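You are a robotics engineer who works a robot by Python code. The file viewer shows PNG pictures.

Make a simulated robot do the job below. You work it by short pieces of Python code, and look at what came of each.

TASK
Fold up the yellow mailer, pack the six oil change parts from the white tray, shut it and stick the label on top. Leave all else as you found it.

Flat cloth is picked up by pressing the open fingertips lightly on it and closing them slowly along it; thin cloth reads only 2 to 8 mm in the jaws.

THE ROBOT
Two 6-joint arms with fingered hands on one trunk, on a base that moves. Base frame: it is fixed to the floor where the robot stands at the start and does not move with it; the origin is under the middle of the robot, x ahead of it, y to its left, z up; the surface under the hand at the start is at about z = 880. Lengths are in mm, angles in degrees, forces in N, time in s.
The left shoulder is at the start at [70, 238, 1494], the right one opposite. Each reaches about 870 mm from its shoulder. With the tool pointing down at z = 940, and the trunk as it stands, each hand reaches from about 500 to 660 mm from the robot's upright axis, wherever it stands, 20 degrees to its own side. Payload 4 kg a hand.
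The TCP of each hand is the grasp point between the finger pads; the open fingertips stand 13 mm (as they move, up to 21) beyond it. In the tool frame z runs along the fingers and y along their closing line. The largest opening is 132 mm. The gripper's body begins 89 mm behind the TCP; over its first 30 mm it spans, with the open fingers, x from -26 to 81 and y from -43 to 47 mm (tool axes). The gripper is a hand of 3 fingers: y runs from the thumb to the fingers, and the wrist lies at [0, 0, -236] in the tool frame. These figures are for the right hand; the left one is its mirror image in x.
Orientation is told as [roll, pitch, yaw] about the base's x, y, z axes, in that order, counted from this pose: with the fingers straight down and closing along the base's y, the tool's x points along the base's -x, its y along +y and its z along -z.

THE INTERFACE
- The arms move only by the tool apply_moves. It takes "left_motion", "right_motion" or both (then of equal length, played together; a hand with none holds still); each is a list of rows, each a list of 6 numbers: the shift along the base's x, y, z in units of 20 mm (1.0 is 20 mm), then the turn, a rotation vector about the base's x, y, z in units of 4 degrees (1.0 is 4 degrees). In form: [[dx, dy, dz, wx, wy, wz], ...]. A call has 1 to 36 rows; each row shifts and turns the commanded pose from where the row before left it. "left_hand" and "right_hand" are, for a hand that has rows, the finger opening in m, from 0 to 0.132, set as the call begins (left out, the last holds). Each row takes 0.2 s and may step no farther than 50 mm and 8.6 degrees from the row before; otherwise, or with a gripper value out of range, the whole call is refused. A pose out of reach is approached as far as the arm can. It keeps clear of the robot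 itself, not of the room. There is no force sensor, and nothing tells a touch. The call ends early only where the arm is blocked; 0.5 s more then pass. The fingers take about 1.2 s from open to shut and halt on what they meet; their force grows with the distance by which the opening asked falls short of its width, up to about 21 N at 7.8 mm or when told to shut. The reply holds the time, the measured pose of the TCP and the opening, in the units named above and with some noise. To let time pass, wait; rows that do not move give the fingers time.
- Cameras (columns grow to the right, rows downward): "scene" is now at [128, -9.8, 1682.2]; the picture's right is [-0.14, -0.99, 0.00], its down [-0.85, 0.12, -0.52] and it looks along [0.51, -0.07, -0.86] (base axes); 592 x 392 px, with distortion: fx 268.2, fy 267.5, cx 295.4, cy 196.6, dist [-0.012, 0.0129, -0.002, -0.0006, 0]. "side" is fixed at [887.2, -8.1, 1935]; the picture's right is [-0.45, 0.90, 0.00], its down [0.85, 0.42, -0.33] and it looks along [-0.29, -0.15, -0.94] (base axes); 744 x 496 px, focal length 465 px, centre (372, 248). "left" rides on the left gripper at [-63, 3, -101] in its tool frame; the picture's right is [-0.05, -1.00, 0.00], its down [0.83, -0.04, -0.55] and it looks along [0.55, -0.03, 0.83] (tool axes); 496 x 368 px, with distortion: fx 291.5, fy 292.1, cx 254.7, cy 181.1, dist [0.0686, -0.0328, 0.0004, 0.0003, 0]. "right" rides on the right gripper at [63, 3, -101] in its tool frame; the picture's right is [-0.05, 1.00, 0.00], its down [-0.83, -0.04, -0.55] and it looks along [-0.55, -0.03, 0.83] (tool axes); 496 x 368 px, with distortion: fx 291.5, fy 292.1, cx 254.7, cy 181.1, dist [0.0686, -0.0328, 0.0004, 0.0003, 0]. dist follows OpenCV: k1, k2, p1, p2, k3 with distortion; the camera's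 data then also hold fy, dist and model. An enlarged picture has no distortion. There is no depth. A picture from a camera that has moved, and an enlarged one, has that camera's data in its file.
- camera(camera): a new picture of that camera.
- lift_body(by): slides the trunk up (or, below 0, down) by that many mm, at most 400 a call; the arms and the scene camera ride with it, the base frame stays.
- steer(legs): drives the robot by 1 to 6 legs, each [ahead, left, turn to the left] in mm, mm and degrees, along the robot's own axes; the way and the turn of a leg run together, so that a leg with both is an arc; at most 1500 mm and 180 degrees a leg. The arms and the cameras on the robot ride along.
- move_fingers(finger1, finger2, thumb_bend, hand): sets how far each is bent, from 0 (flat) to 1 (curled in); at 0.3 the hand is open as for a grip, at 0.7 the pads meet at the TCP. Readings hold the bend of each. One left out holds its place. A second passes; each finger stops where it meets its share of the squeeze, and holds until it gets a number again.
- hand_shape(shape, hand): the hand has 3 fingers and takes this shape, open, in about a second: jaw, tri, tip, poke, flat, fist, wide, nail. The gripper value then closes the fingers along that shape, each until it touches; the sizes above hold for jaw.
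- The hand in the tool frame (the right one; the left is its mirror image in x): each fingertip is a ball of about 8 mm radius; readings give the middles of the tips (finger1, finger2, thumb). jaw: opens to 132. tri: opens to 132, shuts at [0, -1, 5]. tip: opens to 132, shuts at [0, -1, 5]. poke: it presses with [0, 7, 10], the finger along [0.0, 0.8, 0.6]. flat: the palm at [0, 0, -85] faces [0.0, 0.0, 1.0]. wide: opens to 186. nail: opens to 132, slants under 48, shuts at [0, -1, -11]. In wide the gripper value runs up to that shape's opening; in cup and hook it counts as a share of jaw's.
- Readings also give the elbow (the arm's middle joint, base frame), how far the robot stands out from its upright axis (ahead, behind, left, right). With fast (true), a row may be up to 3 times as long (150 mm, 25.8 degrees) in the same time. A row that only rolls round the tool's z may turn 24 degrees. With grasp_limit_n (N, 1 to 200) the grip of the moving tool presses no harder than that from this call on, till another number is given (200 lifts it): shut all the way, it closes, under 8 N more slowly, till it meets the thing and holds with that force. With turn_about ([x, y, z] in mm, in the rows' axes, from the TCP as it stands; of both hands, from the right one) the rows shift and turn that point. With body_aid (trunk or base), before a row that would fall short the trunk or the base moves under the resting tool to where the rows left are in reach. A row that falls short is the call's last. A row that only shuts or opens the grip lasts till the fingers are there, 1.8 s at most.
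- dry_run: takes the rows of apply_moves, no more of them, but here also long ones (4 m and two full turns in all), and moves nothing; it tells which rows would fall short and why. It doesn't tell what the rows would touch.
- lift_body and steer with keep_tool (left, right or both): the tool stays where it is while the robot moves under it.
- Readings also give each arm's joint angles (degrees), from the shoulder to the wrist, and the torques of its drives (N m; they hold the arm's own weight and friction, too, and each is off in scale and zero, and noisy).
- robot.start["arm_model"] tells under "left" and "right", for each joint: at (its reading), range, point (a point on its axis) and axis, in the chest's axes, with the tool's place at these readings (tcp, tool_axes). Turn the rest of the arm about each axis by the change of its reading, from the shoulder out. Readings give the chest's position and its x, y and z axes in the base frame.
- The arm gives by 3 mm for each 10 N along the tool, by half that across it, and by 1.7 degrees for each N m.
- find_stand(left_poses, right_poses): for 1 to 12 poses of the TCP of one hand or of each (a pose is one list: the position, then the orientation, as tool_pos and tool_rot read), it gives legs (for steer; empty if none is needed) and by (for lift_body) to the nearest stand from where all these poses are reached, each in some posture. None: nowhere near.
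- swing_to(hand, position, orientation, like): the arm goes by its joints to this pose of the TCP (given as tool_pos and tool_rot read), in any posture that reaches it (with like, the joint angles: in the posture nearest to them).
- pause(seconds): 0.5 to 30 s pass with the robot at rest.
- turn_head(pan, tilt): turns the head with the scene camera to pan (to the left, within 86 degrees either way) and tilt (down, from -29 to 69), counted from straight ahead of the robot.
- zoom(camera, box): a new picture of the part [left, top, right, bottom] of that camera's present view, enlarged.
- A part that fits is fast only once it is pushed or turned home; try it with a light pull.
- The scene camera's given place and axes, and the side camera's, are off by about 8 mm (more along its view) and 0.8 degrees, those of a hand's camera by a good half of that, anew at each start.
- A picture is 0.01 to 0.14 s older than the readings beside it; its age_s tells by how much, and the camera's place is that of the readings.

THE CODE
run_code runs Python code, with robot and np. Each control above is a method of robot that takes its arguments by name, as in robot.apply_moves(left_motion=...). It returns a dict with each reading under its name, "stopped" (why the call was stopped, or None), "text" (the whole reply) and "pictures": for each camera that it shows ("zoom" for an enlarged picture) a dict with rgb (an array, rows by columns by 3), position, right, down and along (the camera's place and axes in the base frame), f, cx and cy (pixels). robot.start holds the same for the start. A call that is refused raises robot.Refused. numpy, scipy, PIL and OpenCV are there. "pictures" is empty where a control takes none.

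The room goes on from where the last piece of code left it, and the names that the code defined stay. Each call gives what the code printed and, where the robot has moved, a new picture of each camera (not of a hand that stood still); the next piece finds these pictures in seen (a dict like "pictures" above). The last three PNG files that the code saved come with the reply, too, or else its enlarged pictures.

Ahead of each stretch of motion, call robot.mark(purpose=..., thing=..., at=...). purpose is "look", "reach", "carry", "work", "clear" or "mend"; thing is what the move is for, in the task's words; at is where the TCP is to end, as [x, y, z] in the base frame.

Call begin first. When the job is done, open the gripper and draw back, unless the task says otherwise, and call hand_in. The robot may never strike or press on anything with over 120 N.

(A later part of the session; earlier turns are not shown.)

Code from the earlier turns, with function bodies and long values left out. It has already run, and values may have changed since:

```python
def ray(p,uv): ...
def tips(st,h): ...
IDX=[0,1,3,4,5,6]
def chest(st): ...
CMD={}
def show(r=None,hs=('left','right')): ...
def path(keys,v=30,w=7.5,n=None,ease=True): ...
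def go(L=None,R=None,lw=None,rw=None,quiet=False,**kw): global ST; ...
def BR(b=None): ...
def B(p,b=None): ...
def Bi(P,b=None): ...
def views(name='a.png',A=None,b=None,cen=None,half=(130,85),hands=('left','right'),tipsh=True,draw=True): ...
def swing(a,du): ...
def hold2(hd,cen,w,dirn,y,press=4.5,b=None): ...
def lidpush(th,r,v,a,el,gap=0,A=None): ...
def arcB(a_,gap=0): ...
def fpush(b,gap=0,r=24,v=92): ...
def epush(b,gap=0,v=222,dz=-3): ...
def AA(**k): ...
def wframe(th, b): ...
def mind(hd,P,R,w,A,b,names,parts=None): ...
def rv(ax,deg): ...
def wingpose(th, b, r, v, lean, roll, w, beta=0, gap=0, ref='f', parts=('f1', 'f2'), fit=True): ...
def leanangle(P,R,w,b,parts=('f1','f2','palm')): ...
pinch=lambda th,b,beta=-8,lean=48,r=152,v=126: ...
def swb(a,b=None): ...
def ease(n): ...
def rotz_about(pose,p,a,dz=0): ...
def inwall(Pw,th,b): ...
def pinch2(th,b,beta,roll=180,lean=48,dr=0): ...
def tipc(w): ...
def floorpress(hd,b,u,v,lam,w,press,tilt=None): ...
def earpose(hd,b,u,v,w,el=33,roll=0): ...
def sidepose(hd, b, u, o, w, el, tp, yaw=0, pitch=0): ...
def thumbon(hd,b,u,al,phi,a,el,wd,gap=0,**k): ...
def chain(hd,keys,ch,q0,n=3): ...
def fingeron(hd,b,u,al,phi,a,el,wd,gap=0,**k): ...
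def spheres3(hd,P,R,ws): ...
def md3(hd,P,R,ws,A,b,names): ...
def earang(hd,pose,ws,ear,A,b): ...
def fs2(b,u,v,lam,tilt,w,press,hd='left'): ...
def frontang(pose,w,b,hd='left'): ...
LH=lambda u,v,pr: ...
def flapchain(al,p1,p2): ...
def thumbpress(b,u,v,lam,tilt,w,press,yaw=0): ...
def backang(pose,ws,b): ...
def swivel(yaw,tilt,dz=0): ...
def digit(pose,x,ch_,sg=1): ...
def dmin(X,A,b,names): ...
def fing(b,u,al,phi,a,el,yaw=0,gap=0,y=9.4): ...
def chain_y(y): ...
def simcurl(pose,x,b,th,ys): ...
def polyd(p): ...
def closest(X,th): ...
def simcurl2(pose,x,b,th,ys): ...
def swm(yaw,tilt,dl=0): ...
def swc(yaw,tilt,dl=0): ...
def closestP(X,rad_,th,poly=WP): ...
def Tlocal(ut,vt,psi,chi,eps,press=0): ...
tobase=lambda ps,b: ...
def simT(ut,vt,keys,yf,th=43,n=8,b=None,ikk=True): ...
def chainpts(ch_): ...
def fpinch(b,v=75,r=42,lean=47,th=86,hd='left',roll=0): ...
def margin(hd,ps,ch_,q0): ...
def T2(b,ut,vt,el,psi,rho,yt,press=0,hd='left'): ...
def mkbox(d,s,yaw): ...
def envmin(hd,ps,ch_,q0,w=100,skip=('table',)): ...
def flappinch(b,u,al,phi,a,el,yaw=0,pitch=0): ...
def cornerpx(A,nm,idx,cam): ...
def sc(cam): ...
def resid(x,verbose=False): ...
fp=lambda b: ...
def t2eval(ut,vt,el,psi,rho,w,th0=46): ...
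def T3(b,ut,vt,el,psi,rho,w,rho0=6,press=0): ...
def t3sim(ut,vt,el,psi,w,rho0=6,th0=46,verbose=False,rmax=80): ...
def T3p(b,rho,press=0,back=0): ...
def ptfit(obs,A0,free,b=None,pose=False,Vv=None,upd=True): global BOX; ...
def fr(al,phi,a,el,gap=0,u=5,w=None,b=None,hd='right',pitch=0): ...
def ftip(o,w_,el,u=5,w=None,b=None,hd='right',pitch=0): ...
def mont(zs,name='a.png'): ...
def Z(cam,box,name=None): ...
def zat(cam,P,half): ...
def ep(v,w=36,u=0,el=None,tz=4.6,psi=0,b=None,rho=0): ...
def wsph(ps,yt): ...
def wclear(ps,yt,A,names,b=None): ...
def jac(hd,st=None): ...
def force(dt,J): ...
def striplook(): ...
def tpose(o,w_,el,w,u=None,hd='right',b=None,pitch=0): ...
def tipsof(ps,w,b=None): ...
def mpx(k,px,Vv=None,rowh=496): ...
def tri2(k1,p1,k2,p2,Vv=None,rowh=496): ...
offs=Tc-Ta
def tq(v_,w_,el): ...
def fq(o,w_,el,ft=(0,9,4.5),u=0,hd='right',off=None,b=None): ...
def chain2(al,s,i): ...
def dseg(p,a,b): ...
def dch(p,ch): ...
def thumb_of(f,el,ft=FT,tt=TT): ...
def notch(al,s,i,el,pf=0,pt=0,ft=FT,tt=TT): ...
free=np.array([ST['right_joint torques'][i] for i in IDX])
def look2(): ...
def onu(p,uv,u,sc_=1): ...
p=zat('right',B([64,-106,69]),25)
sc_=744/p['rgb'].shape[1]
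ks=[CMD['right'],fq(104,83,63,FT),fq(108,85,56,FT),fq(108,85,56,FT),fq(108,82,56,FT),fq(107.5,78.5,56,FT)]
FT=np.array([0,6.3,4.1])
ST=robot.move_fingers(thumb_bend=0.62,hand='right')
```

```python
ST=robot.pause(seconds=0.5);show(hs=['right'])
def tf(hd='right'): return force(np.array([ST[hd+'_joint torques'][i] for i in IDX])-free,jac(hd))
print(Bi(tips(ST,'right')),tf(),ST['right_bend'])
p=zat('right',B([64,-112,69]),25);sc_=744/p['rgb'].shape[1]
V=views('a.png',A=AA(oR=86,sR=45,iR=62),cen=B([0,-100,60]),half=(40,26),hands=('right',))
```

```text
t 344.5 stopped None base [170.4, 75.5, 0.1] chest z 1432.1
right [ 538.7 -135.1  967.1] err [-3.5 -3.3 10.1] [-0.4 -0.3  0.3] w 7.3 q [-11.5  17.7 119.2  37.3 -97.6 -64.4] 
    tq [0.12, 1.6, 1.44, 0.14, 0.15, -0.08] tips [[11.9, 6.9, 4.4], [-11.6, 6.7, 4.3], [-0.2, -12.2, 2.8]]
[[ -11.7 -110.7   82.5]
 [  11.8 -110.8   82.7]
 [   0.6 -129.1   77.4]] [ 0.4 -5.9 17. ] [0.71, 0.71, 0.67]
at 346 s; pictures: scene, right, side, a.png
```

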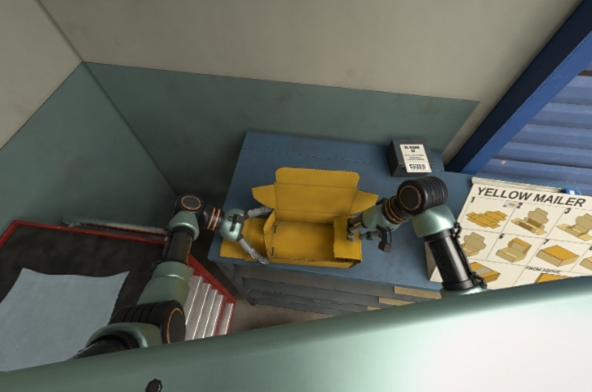

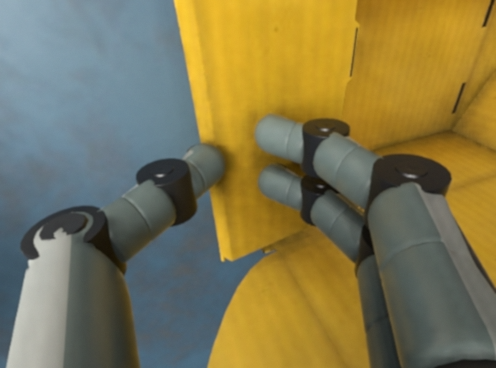

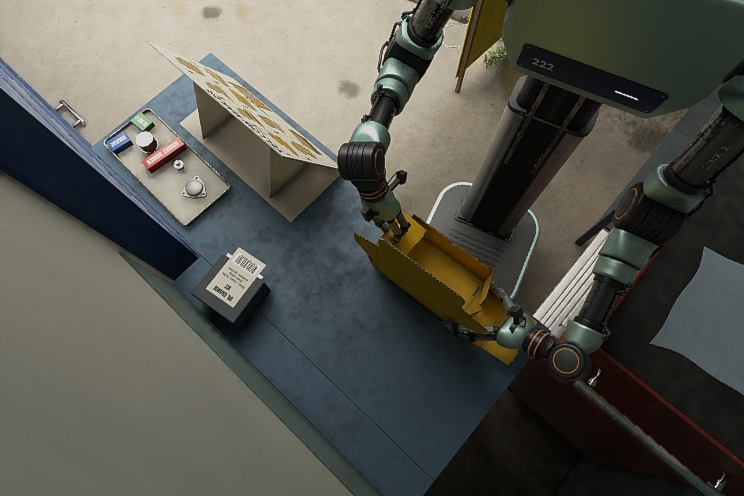

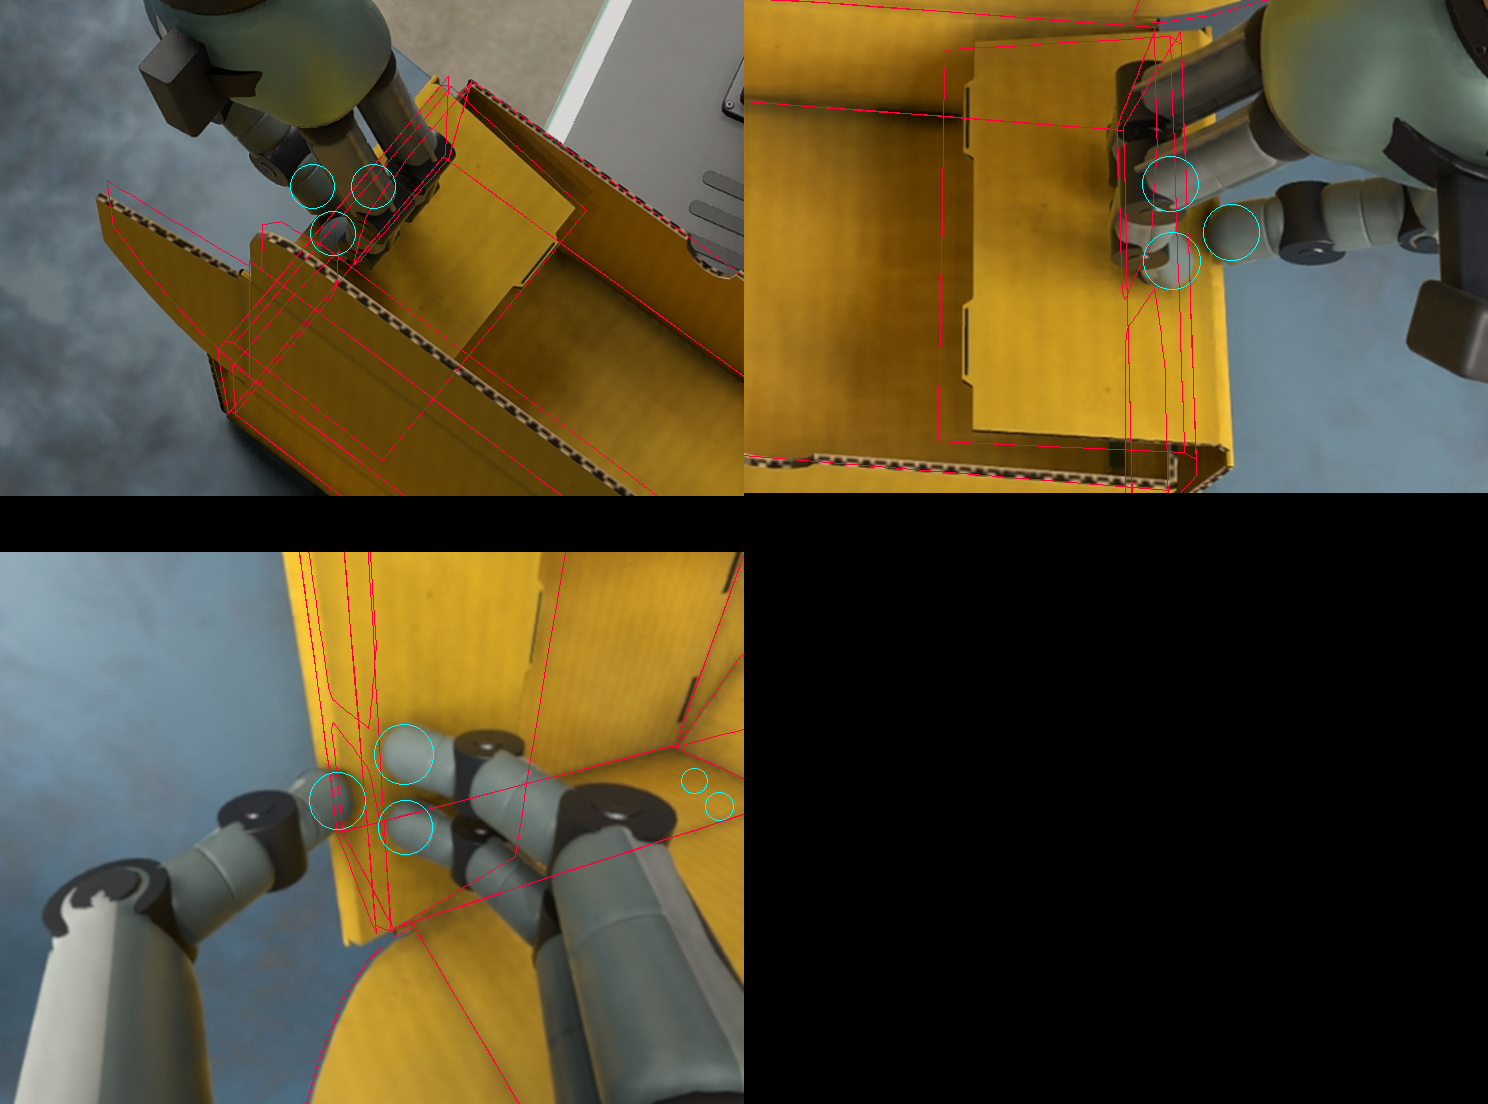

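```python
go(R=[fq(107.6,76.5,66,FT)]*6,rw=0)
print(Bi(tips(ST,'right')),tf(),ST['right_bend'])
look2()
```

```text
t 347.6 stopped None base [170.4, 75.6, 0.1] chest z 1430.8
right [ 540.5 -131.   963.8] err [-1.6  1.1  5.7] [ 0.2 -0.3  0.4] w 0.1 q [-12.6  20.4 118.1  42.7 -93.5 -64.3] 
    tq [2.11, 4.22, 4.33, 0.0, -0.06, 0.02] tips [[12.3, 7.4, 4.3], [-11.4, 7.6, 6.0], [0.3, -5.1, 2.1]]
[[ -11.2 -105.8   80.1]
 [  12.5 -104.8   78.7]
 [   0.9 -118.1   77. ]] [2.1 1.3 4.7] [0.7, 0.7, 0.72]
at 348 s; pictures: scene, right, side, a.png
```

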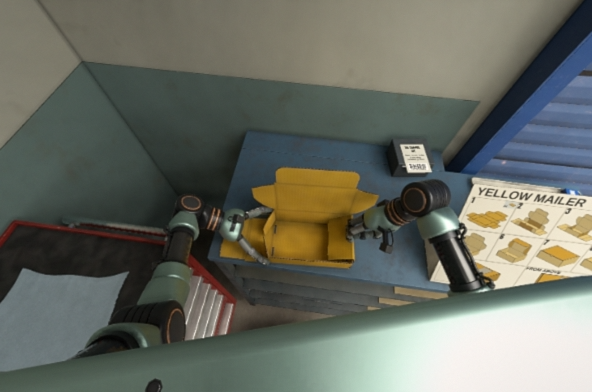

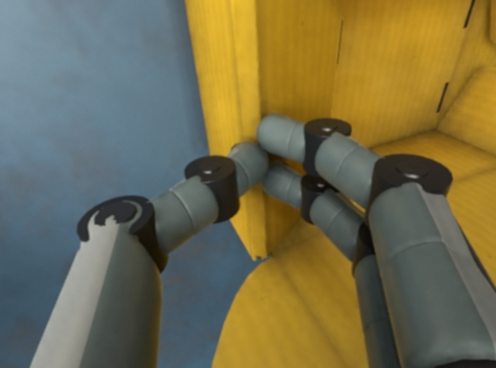

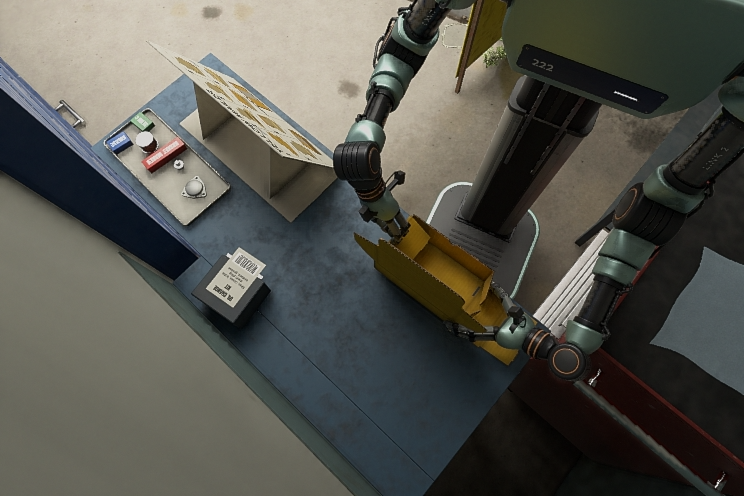

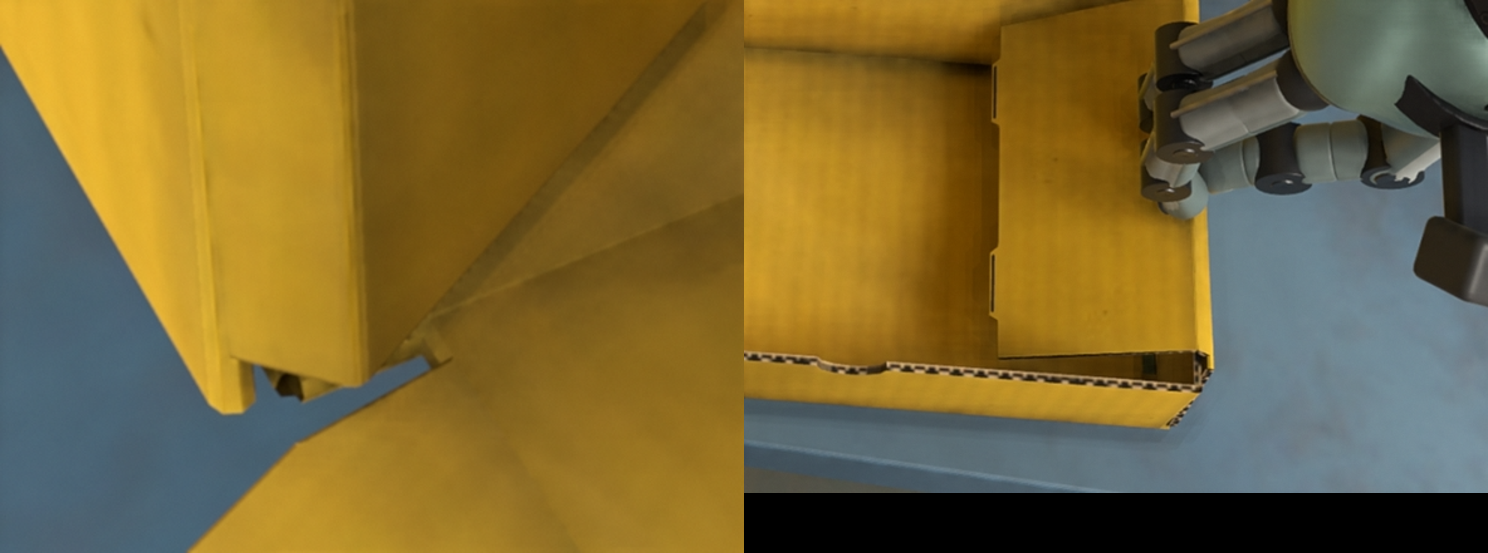

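```python
FT=np.array([0,6.3,4.1])
go(R=[fq(108,81,61,FT),fq(109.7,84,56,FT),fq(109.7,82,56,FT),fq(109.7,78.1,56,FT)])
print(Bi(tips(ST,'right')),tf(),ST['right_bend'])
f_=Bi(tips(ST,'right'))[:2].mean(0)
if -f_[1]>107.5:
    go(R=[fq(109,75.5,60,FT),fq(108.2,73,66,FT),fq(107.2,70,72,FT),fq(106.2,67,77,FT)])
    print(Bi(tips(ST,'right')),tf(),ST['right_bend'])
look2()
```

```text
t 348.8 stopped None base [170.4, 75.6, 0.1] chest z 1430.9
right [ 537.8 -133.4  964.1] err [-3.8  0.9  5.7] [ 0.1 -0.4  0.4] w 0.1 q [-16.   29.5 114.5  59.6 -80.8 -66.8] 
    tq [2.82, 5.26, 3.32, -0.11, -0.15, -0.07] tips [[12.2, 5.5, 3.2], [-11.4, 5.9, 5.6], [-0.5, -4.7, 2.6]]
[[ -13.2 -110.9   81.7]
 [  10.4 -109.1   80.1]
 [  -0.4 -119.6   76.5]] [0.4 3.6 5.1] [0.71, 0.71, 0.73]
t 350.2 stopped None base [170.4, 75.5, 0.1] chest z 1430.5
right [ 539.2 -129.5  962.3] err [-3.3  0.9 12.3] [ 0.2 -0.7  0.6] w 0.3 q [  -9.4    7.9  119.4   21.4 -105.   -69.6] 
    tq [-0.26, 1.14, -1.33, -0.06, 0.64, -0.14] tips [[12.0, 7.5, 4.0], [-11.5, 6.8, 5.5], [-0.2, -3.0, 2.1]]
[[ -12.5 -105.    77.2]
 [  11.  -105.1   75.8]
 [  -0.2 -115.5   76.8]] [-3.5 -7.8 25.9] [0.71, 0.71, 0.73]
at 350 s; pictures: scene, right, side, a.png
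```

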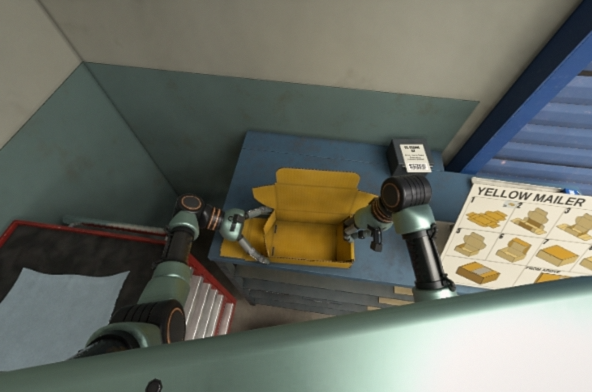

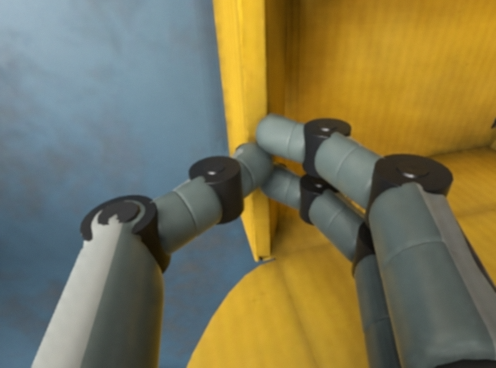

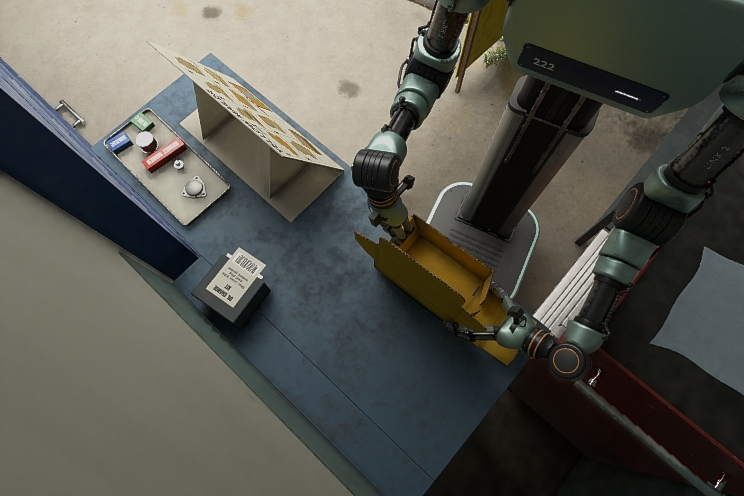

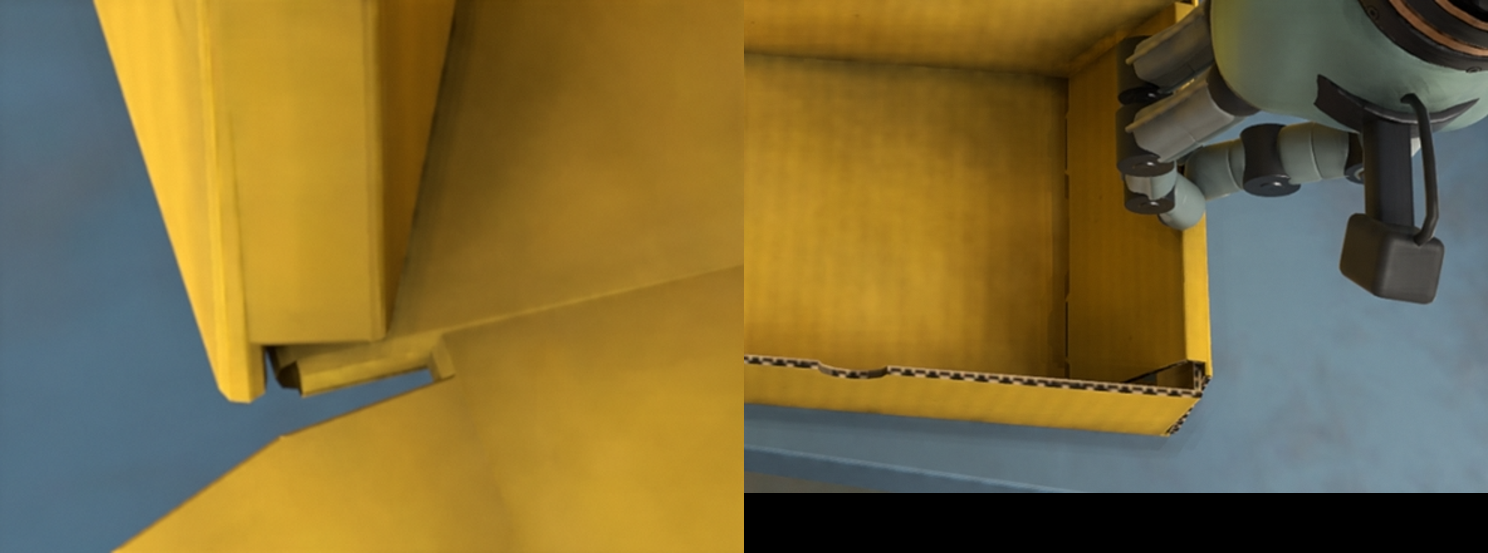

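```python
p=zat('right',B([64,-106,69]),25);sc_=744/p['rgb'].shape[1]
for uv in[(250,344),(385,340),(232,400),(455,0)]: print(uv,onu(p,uv,65,sc_))
V=views('a.png',A=AA(oR=90,sR=82,iR=72),cen=B([0,-100,40]),half=(40,26),hands=('right','left'))
```

```text
(250, 344) [  65.  -113.2   70.3]
(385, 340) [  65.  -106.4   71.9]
(232, 400) [  65.  -115.    73.6]
(455, 0) [ 65.  -95.6  48.6]
at 350 s; pictures: a.png
```

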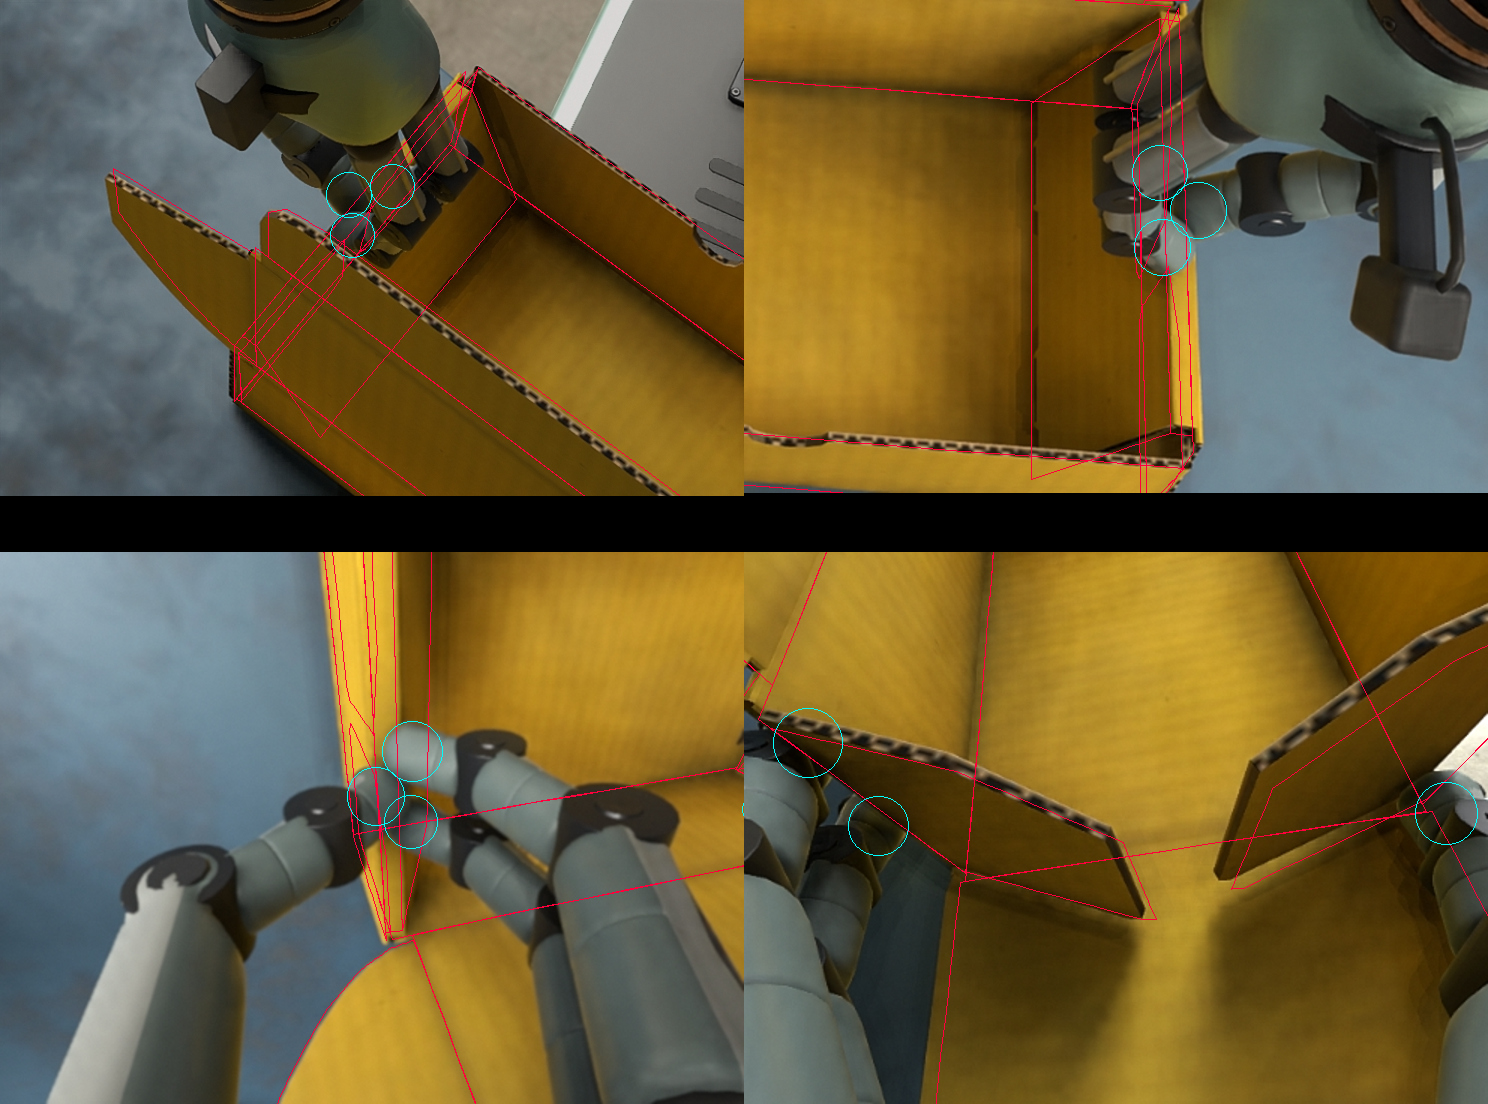

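```python
go(R=[fq(106,63.5,79,FT),fq(105.8,60,81,FT)])
print(Bi(tips(ST,'right')),tf(),ST['right_bend'])
look2()
```

```text
t 351.1 stopped None base [170.4, 75.6, 0.1] chest z 1432.2
right [ 539.8 -128.5  962.1] err [-2.8  1.3 18.6] [ 0.1 -0.7  0.6] w 1.6 q [  -8.5    3.   119.2   12.5 -107.5  -73. ] 
    tq [-4.42, 0.72, -5.3, -0.27, 0.93, -0.21] tips [[12.0, 7.5, 4.0], [-12.2, 6.5, 5.2], [-0.2, -3.0, 2.1]]
[[ -12.2 -104.1   76.4]
 [  12.1 -104.6   75.4]
 [   0.1 -114.6   76.7]] [-3.3 -8.9 38.9] [0.71, 0.71, 0.72]
at 351 s; pictures: scene, right, side, a.png
```

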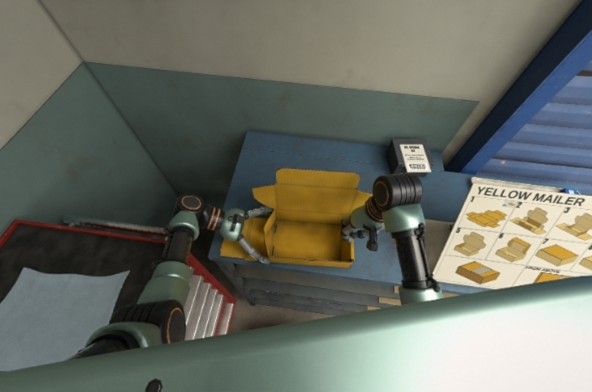

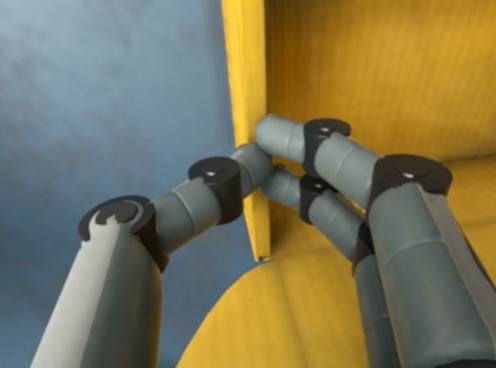

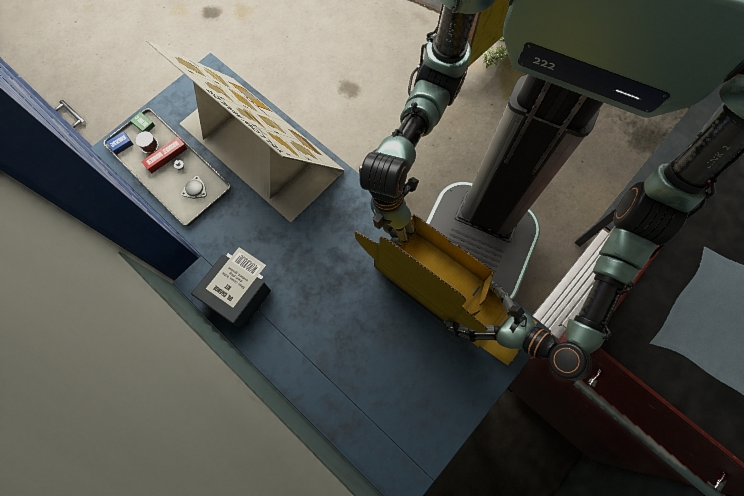

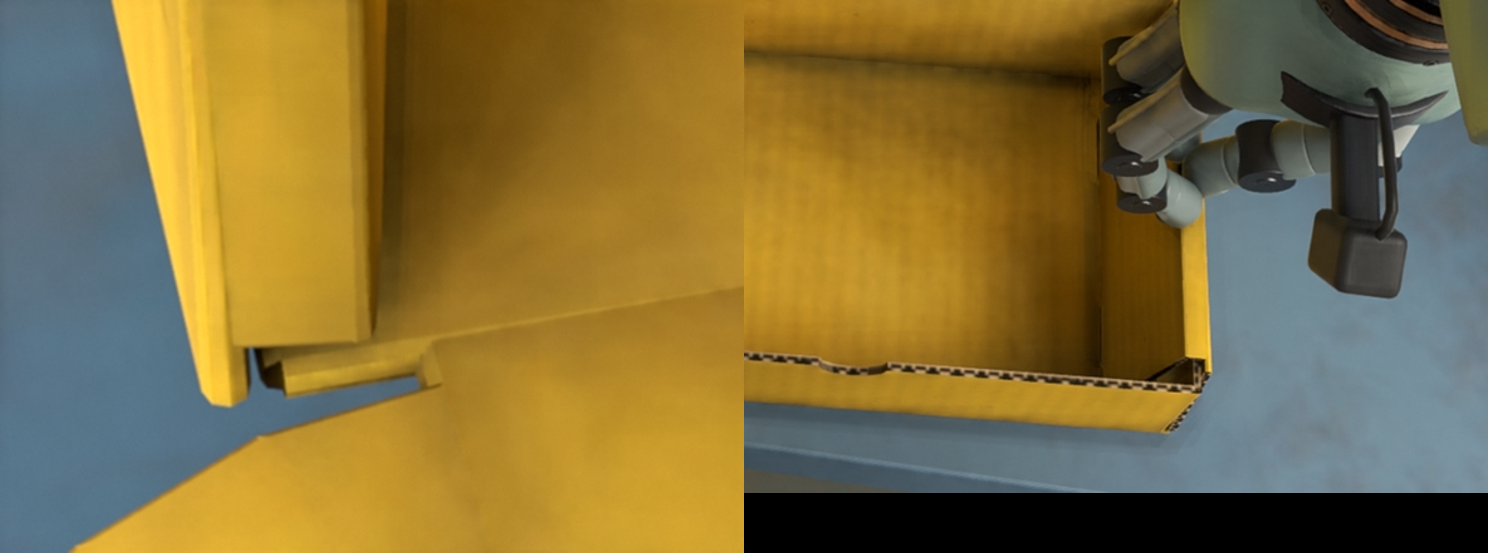

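```python
robot.mark(purpose='work',thing='yellow mailer: right side wall, press inner wall against the ears',at=[round(float(x)) for x in fr(89,130,41,79,w=38,u=3)[0]])
go(R=[fq(106.3,69,77,FT),fq(107.5,76,72,FT),fq(108.6,79.5,66,FT)],quiet=True)
print(Bi(tips(ST,'right')),tf())
y_,z_=tipc(38);T38=np.array([0,-y_,z_]);print(T38)
y2,z2=tipc(20)
ks=[CMD['right'],fq(123,73,66,np.array([0,-y2,z2])),fq(125.5,68,69,T38),fq(125.5,60,74,T38),fq(125,50,79,T38)]
for k in ks: print(Bi(k[0]),Bi(k[0]+k[1]@(T38*[1,-1,1])))
go(R=ks[1:],rw=38)
print(Bi(tips(ST,'right')),tf())
V=views('a.png',A=AA(oR=88,sR=55,iR=68),cen=B([0,-100,40]),half=(45,30),hands=('right',))
```

```text
[[ -12.3 -111.1   79.3]
 [  11.9 -110.    79.2]
 [   0.1 -120.2   78.8]] [ 0.5  0.2 -0.4]
[  0.  -27.5   4.5]
[   3.  -116.    78.3] [  3.  -89.1  85.4]
[   3.  -107.8   81.9] [  3.  -80.8  89. ]
[   3.  -101.4   79.6] [  3.  -74.2  85.3]
[   3.  -100.3   69.5] [  3.  -72.6  72.8]
[  3.  -98.9  57.3] [  3.  -71.   58.1]
t 353.6 stopped None base [170.4, 75.5, 0.1] chest z 1431.5
right [ 543.  -116.3  960.4] err [-2.7  0.1 20.3] [-0.8 -0.4  0.1] w 40.0 q [  -8.     0.6  118.3   11.1 -107.2  -73.6] 
    tq [-5.13, 0.32, -6.99, -0.55, 0.87, -0.22] tips [[12.2, 27.0, 4.2], [-11.6, 26.7, 5.4], [-0.1, -18.6, -2.9]]
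[[ -11.9  -72.1   78.2]
 [  11.9  -72.1   77.2]
 [   0.4 -118.2   77.1]] [ -4.4 -11.1  43.9]
at 354 s; pictures: scene, right, side, a.png
```

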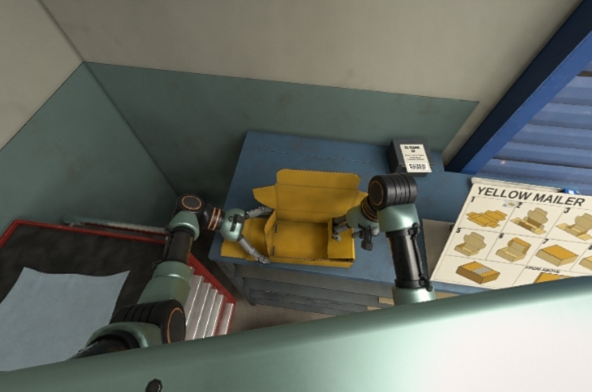

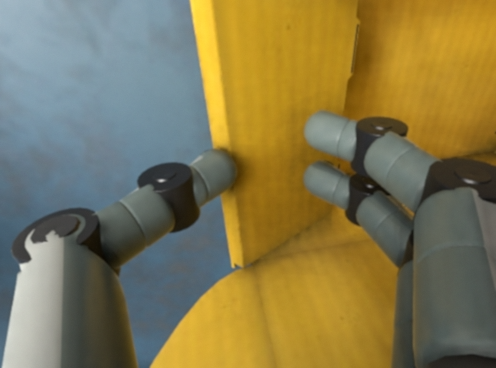

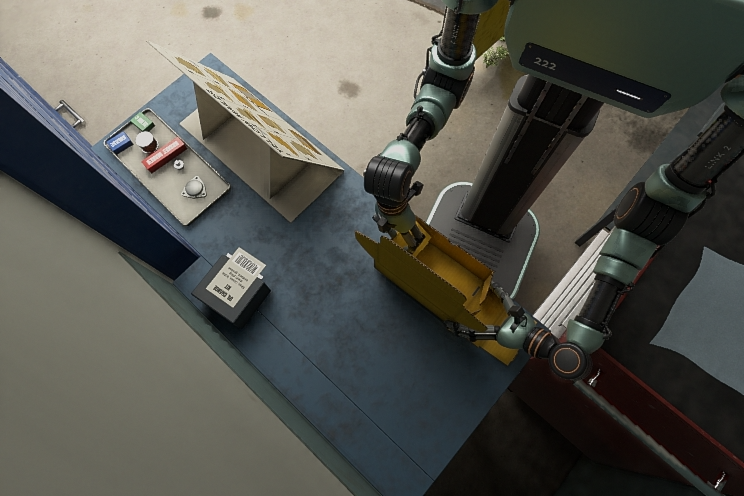

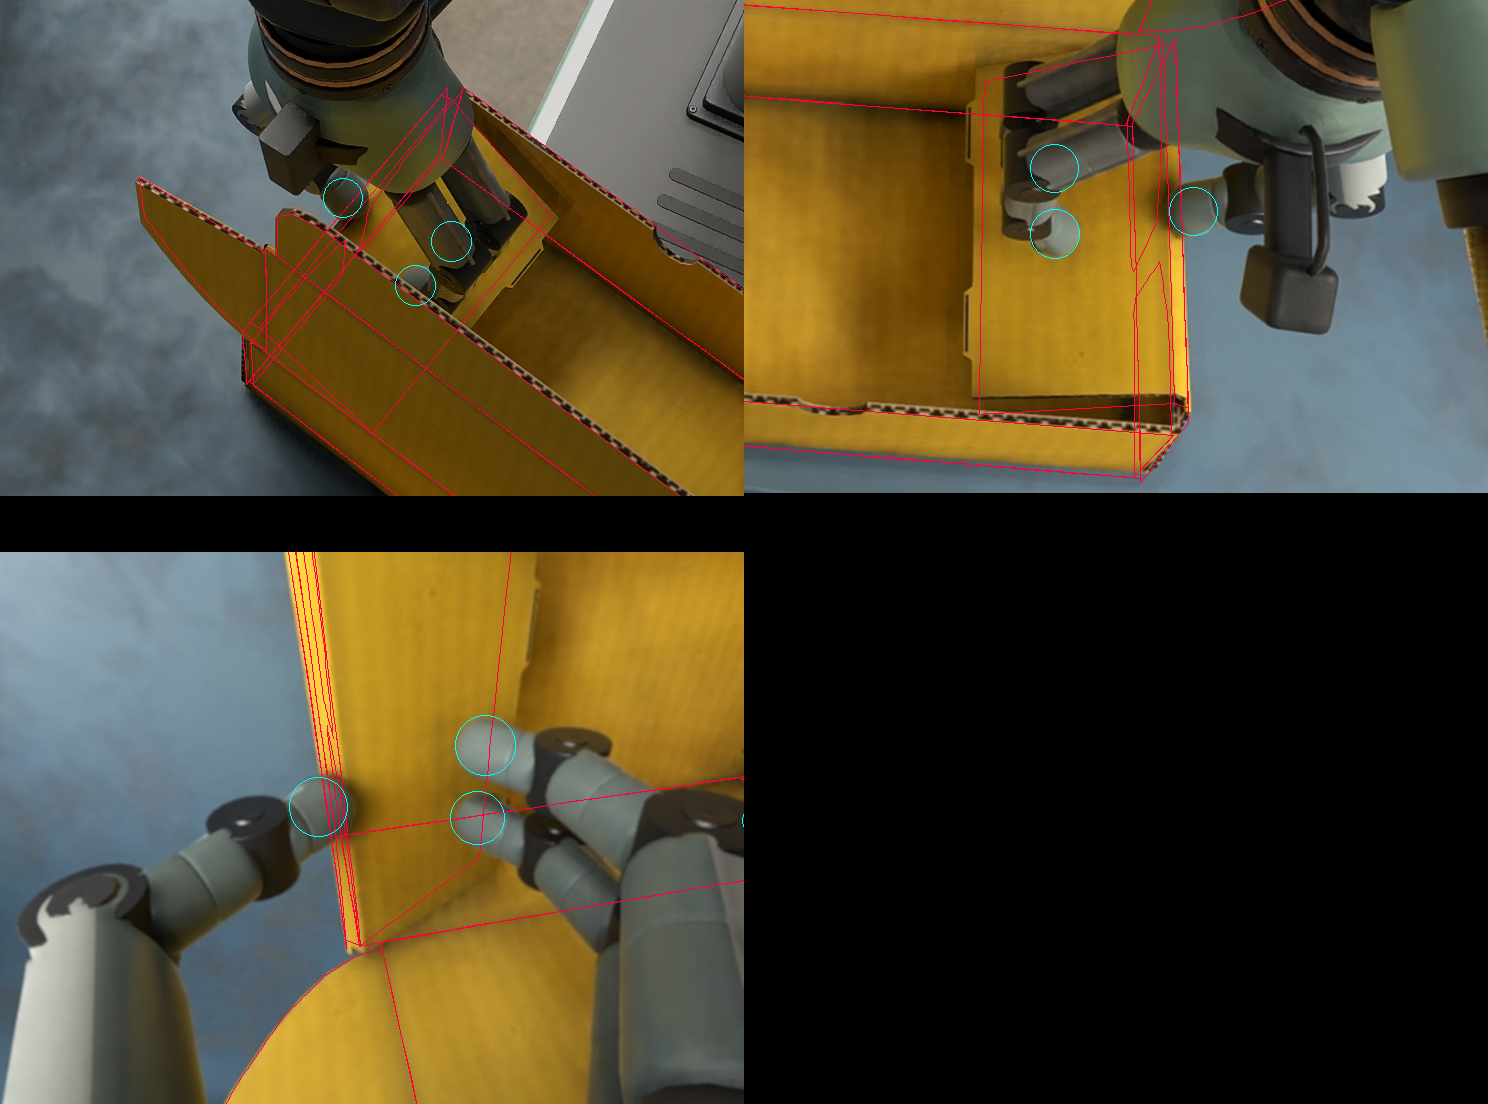

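```python
FT=np.array([0,11.,5.3]);TT=np.array([0,-12.3,4.3])
k0=fq(119,82,79,np.array([0,-24,3.]));k1=fq(122,90,76,np.array([0,-18,4.]));k2=fq(147,86,65,FT)
ps=[fq(122,66,79,np.array([0,-24,3.]))]+[k0]+path([k0,k1,k2],v=20,w=5,ease=False)
print(len(ps))
robot.mark(purpose='mend',thing='yellow mailer: right side wall, thumb round to its outside',at=[round(float(x)) for x in k2[0]])
go(R=ps,rw=6)
print(Bi(tips(ST,'right')))
V=views('a.png',A=AA(oR=48,sR=50,iR=62),cen=B([0,-120,50]),half=(55,36),hands=('right',))
```

```text
6
t 355.4 stopped None base [170.4, 75.6, 0.1] chest z 1431.9
right [ 528.3 -174.3  969.2] err [-4.   0.9  2.6] [ 0.1 -0.2  0.6] w 7.2 q [-16.7  35.3 118.   55.6 -84.2 -61.7] 
    tq [4.85, 6.38, 5.91, 0.29, 0.1, -0.05] tips [[11.7, 10.1, 3.8], [-11.8, 10.4, 5.0], [1.1, -9.5, 3.1]]
[[ -13.  -148.6   87.2]
 [  10.5 -147.5   86.3]
 [  -2.2 -166.5   79.6]]
at 355 s; pictures: scene, right, side, a.png
```

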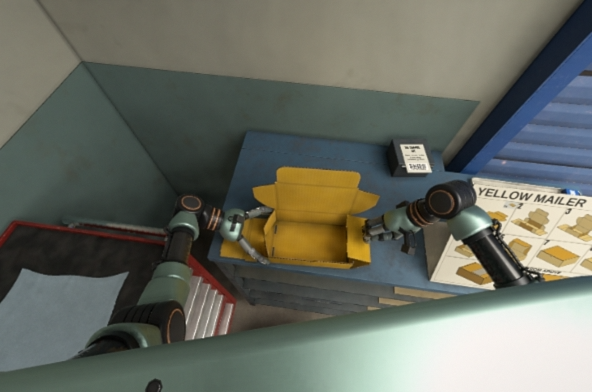

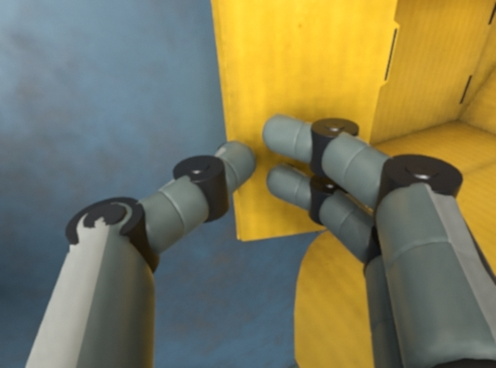

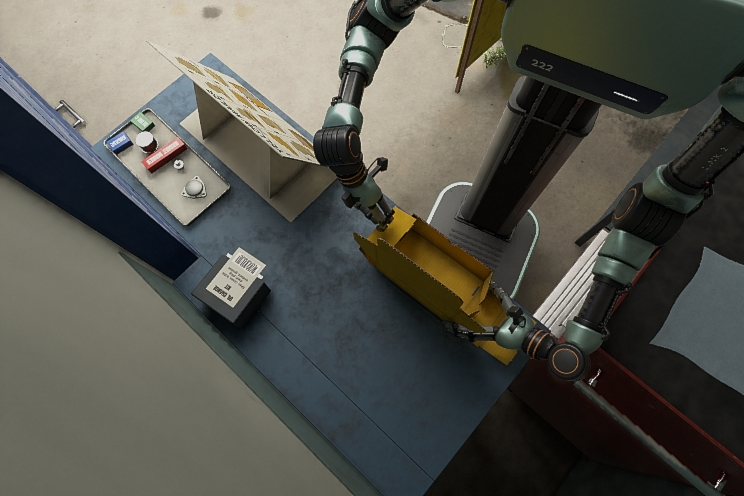

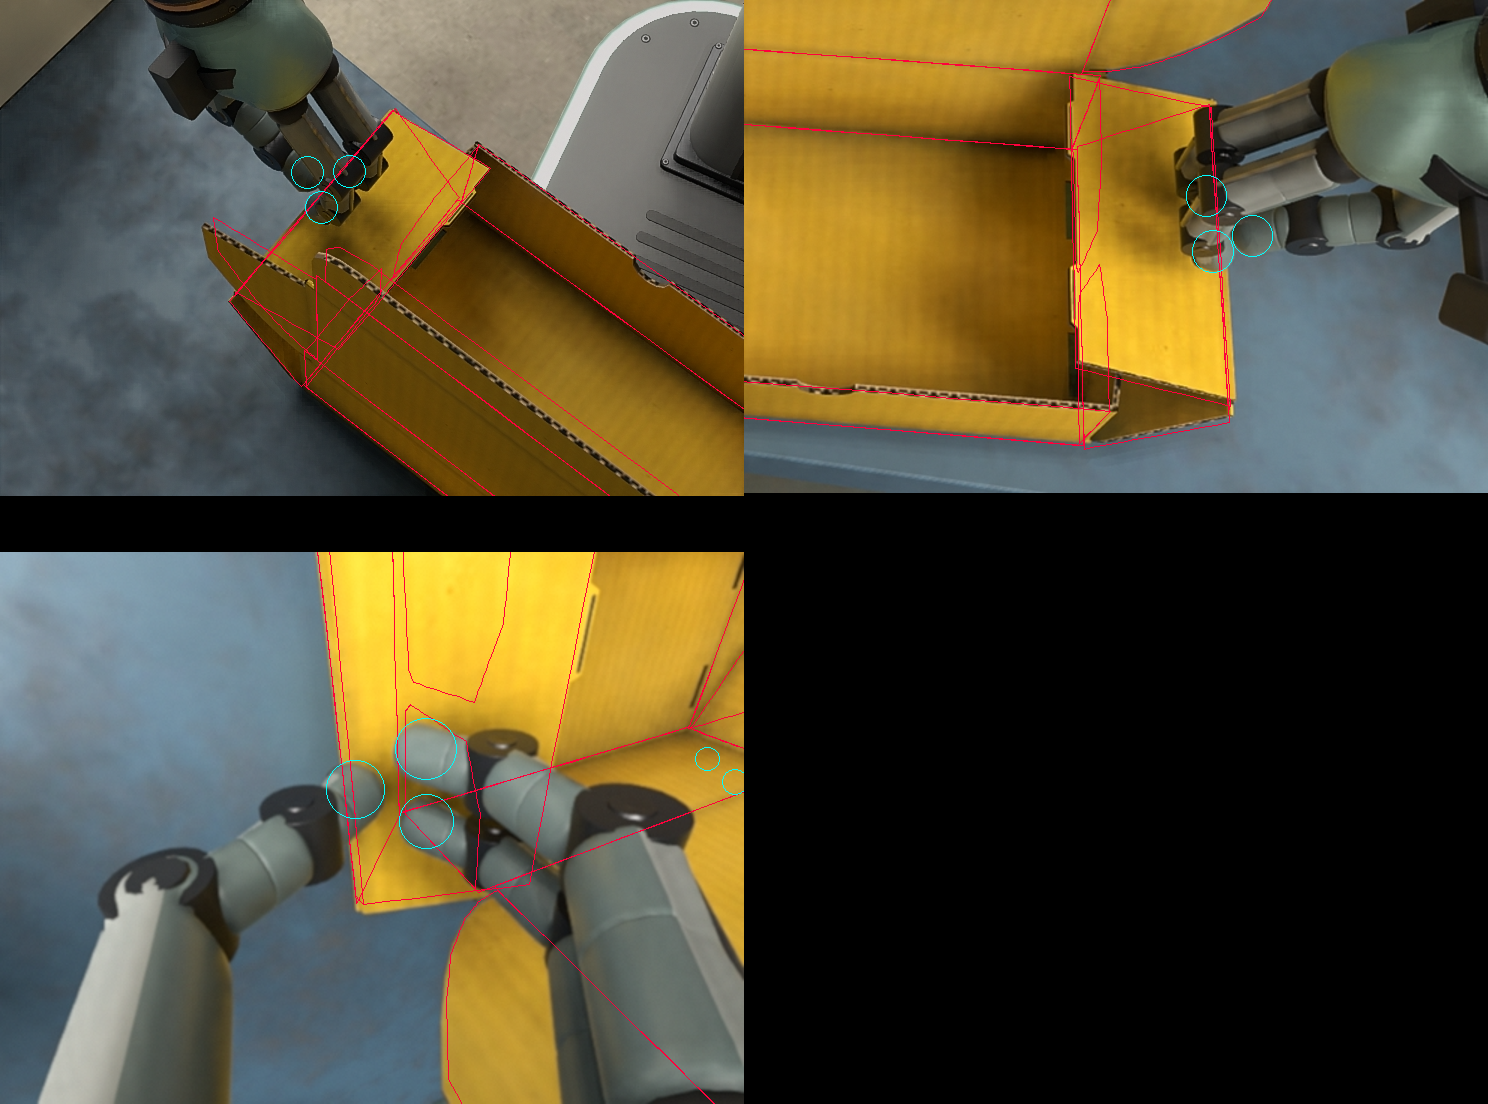

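```python
FT=np.array([0,10.3,4.6]);TT=np.array([0,-10.3,3.5])
sq=[(48,65,2.5),(55,63,2),(62,61,1.5),(70,58,1.2),(79,56,1.2)]
fs=[(151,73,65)]+[(*notch(al,50,62,el,pf,.3,FT,TT),el) for al,el,pf in sq]
for f in fs: print(np.round(f,1),thumb_of(np.array(f[:2]),f[2],FT,TT))
print(chain2(79,50,62))
ks=[CMD['right']]+[fq(f[0],f[1],f[2],FT) for f in fs]
ps=path(ks,v=9,w=5);print(len(ps))
print([envmin('right',k,chest(ST),np.array(ST['right_joint angles']))[:4] for k in ks[1:]])
robot.mark(purpose='work',thing='yellow mailer: right side wall, fold up and in',at=[round(float(x)) for x in ps[-1][0]])
go(R=ps)
print(Bi(tips(ST,'right')))
V=views('a.png',A=AA(oR=79,sR=50,iR=62),cen=B([0,-110,50]),half=(45,30),hands=('right',))
```

```text
[151  73  65] [170.1  65.3]
[148.8  68.6  65. ] [167.9  60.9]
[142.3  72.4  63. ] [161.1  64. ]
[135.4  75.6  61. ] [154.   66.6]
[127.9  78.3  58. ] [145.9  68.3]
[118.2  80.1  56. ] [135.9  69.5]
[array([113.5,  -1. ]), array([126.9,  67.7]), array([122.9,  72.6]), array([56.4, 59.7])]
7
[(30, 50, 'sign', 'wrist'), (30, 50, 'sign', 'wrist'), (30, 50, 'sign', 'wrist'), (30, 49, 'sign', 'wrist'), (31, 45, 'sign', 'wrist'), (32, 47, 'sign', 'wrist')]
t 357.1 stopped None base [170.4, 75.6, 0.1] chest z 1431.8
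right [ 536.5 -147.1  960.9] err [-2.5 -1.   2.3] [-0.3  0.2  0.3] w 6.2 q [-16.6  32.3 113.8  61.5 -79.6 -66.6] 
    tq [4.23, 5.7, 5.39, 0.48, 0.31, -0.09] tips [[12.3, 11.7, 6.2], [-11.6, 11.9, 6.8], [-0.2, -12.3, 4.7]]
[[ -11.6 -117.7   79.5]
 [  12.3 -117.1   79. ]
 [   1.  -138.5   67.4]]
at 357 s; pictures: scene, right, side, a.png
```

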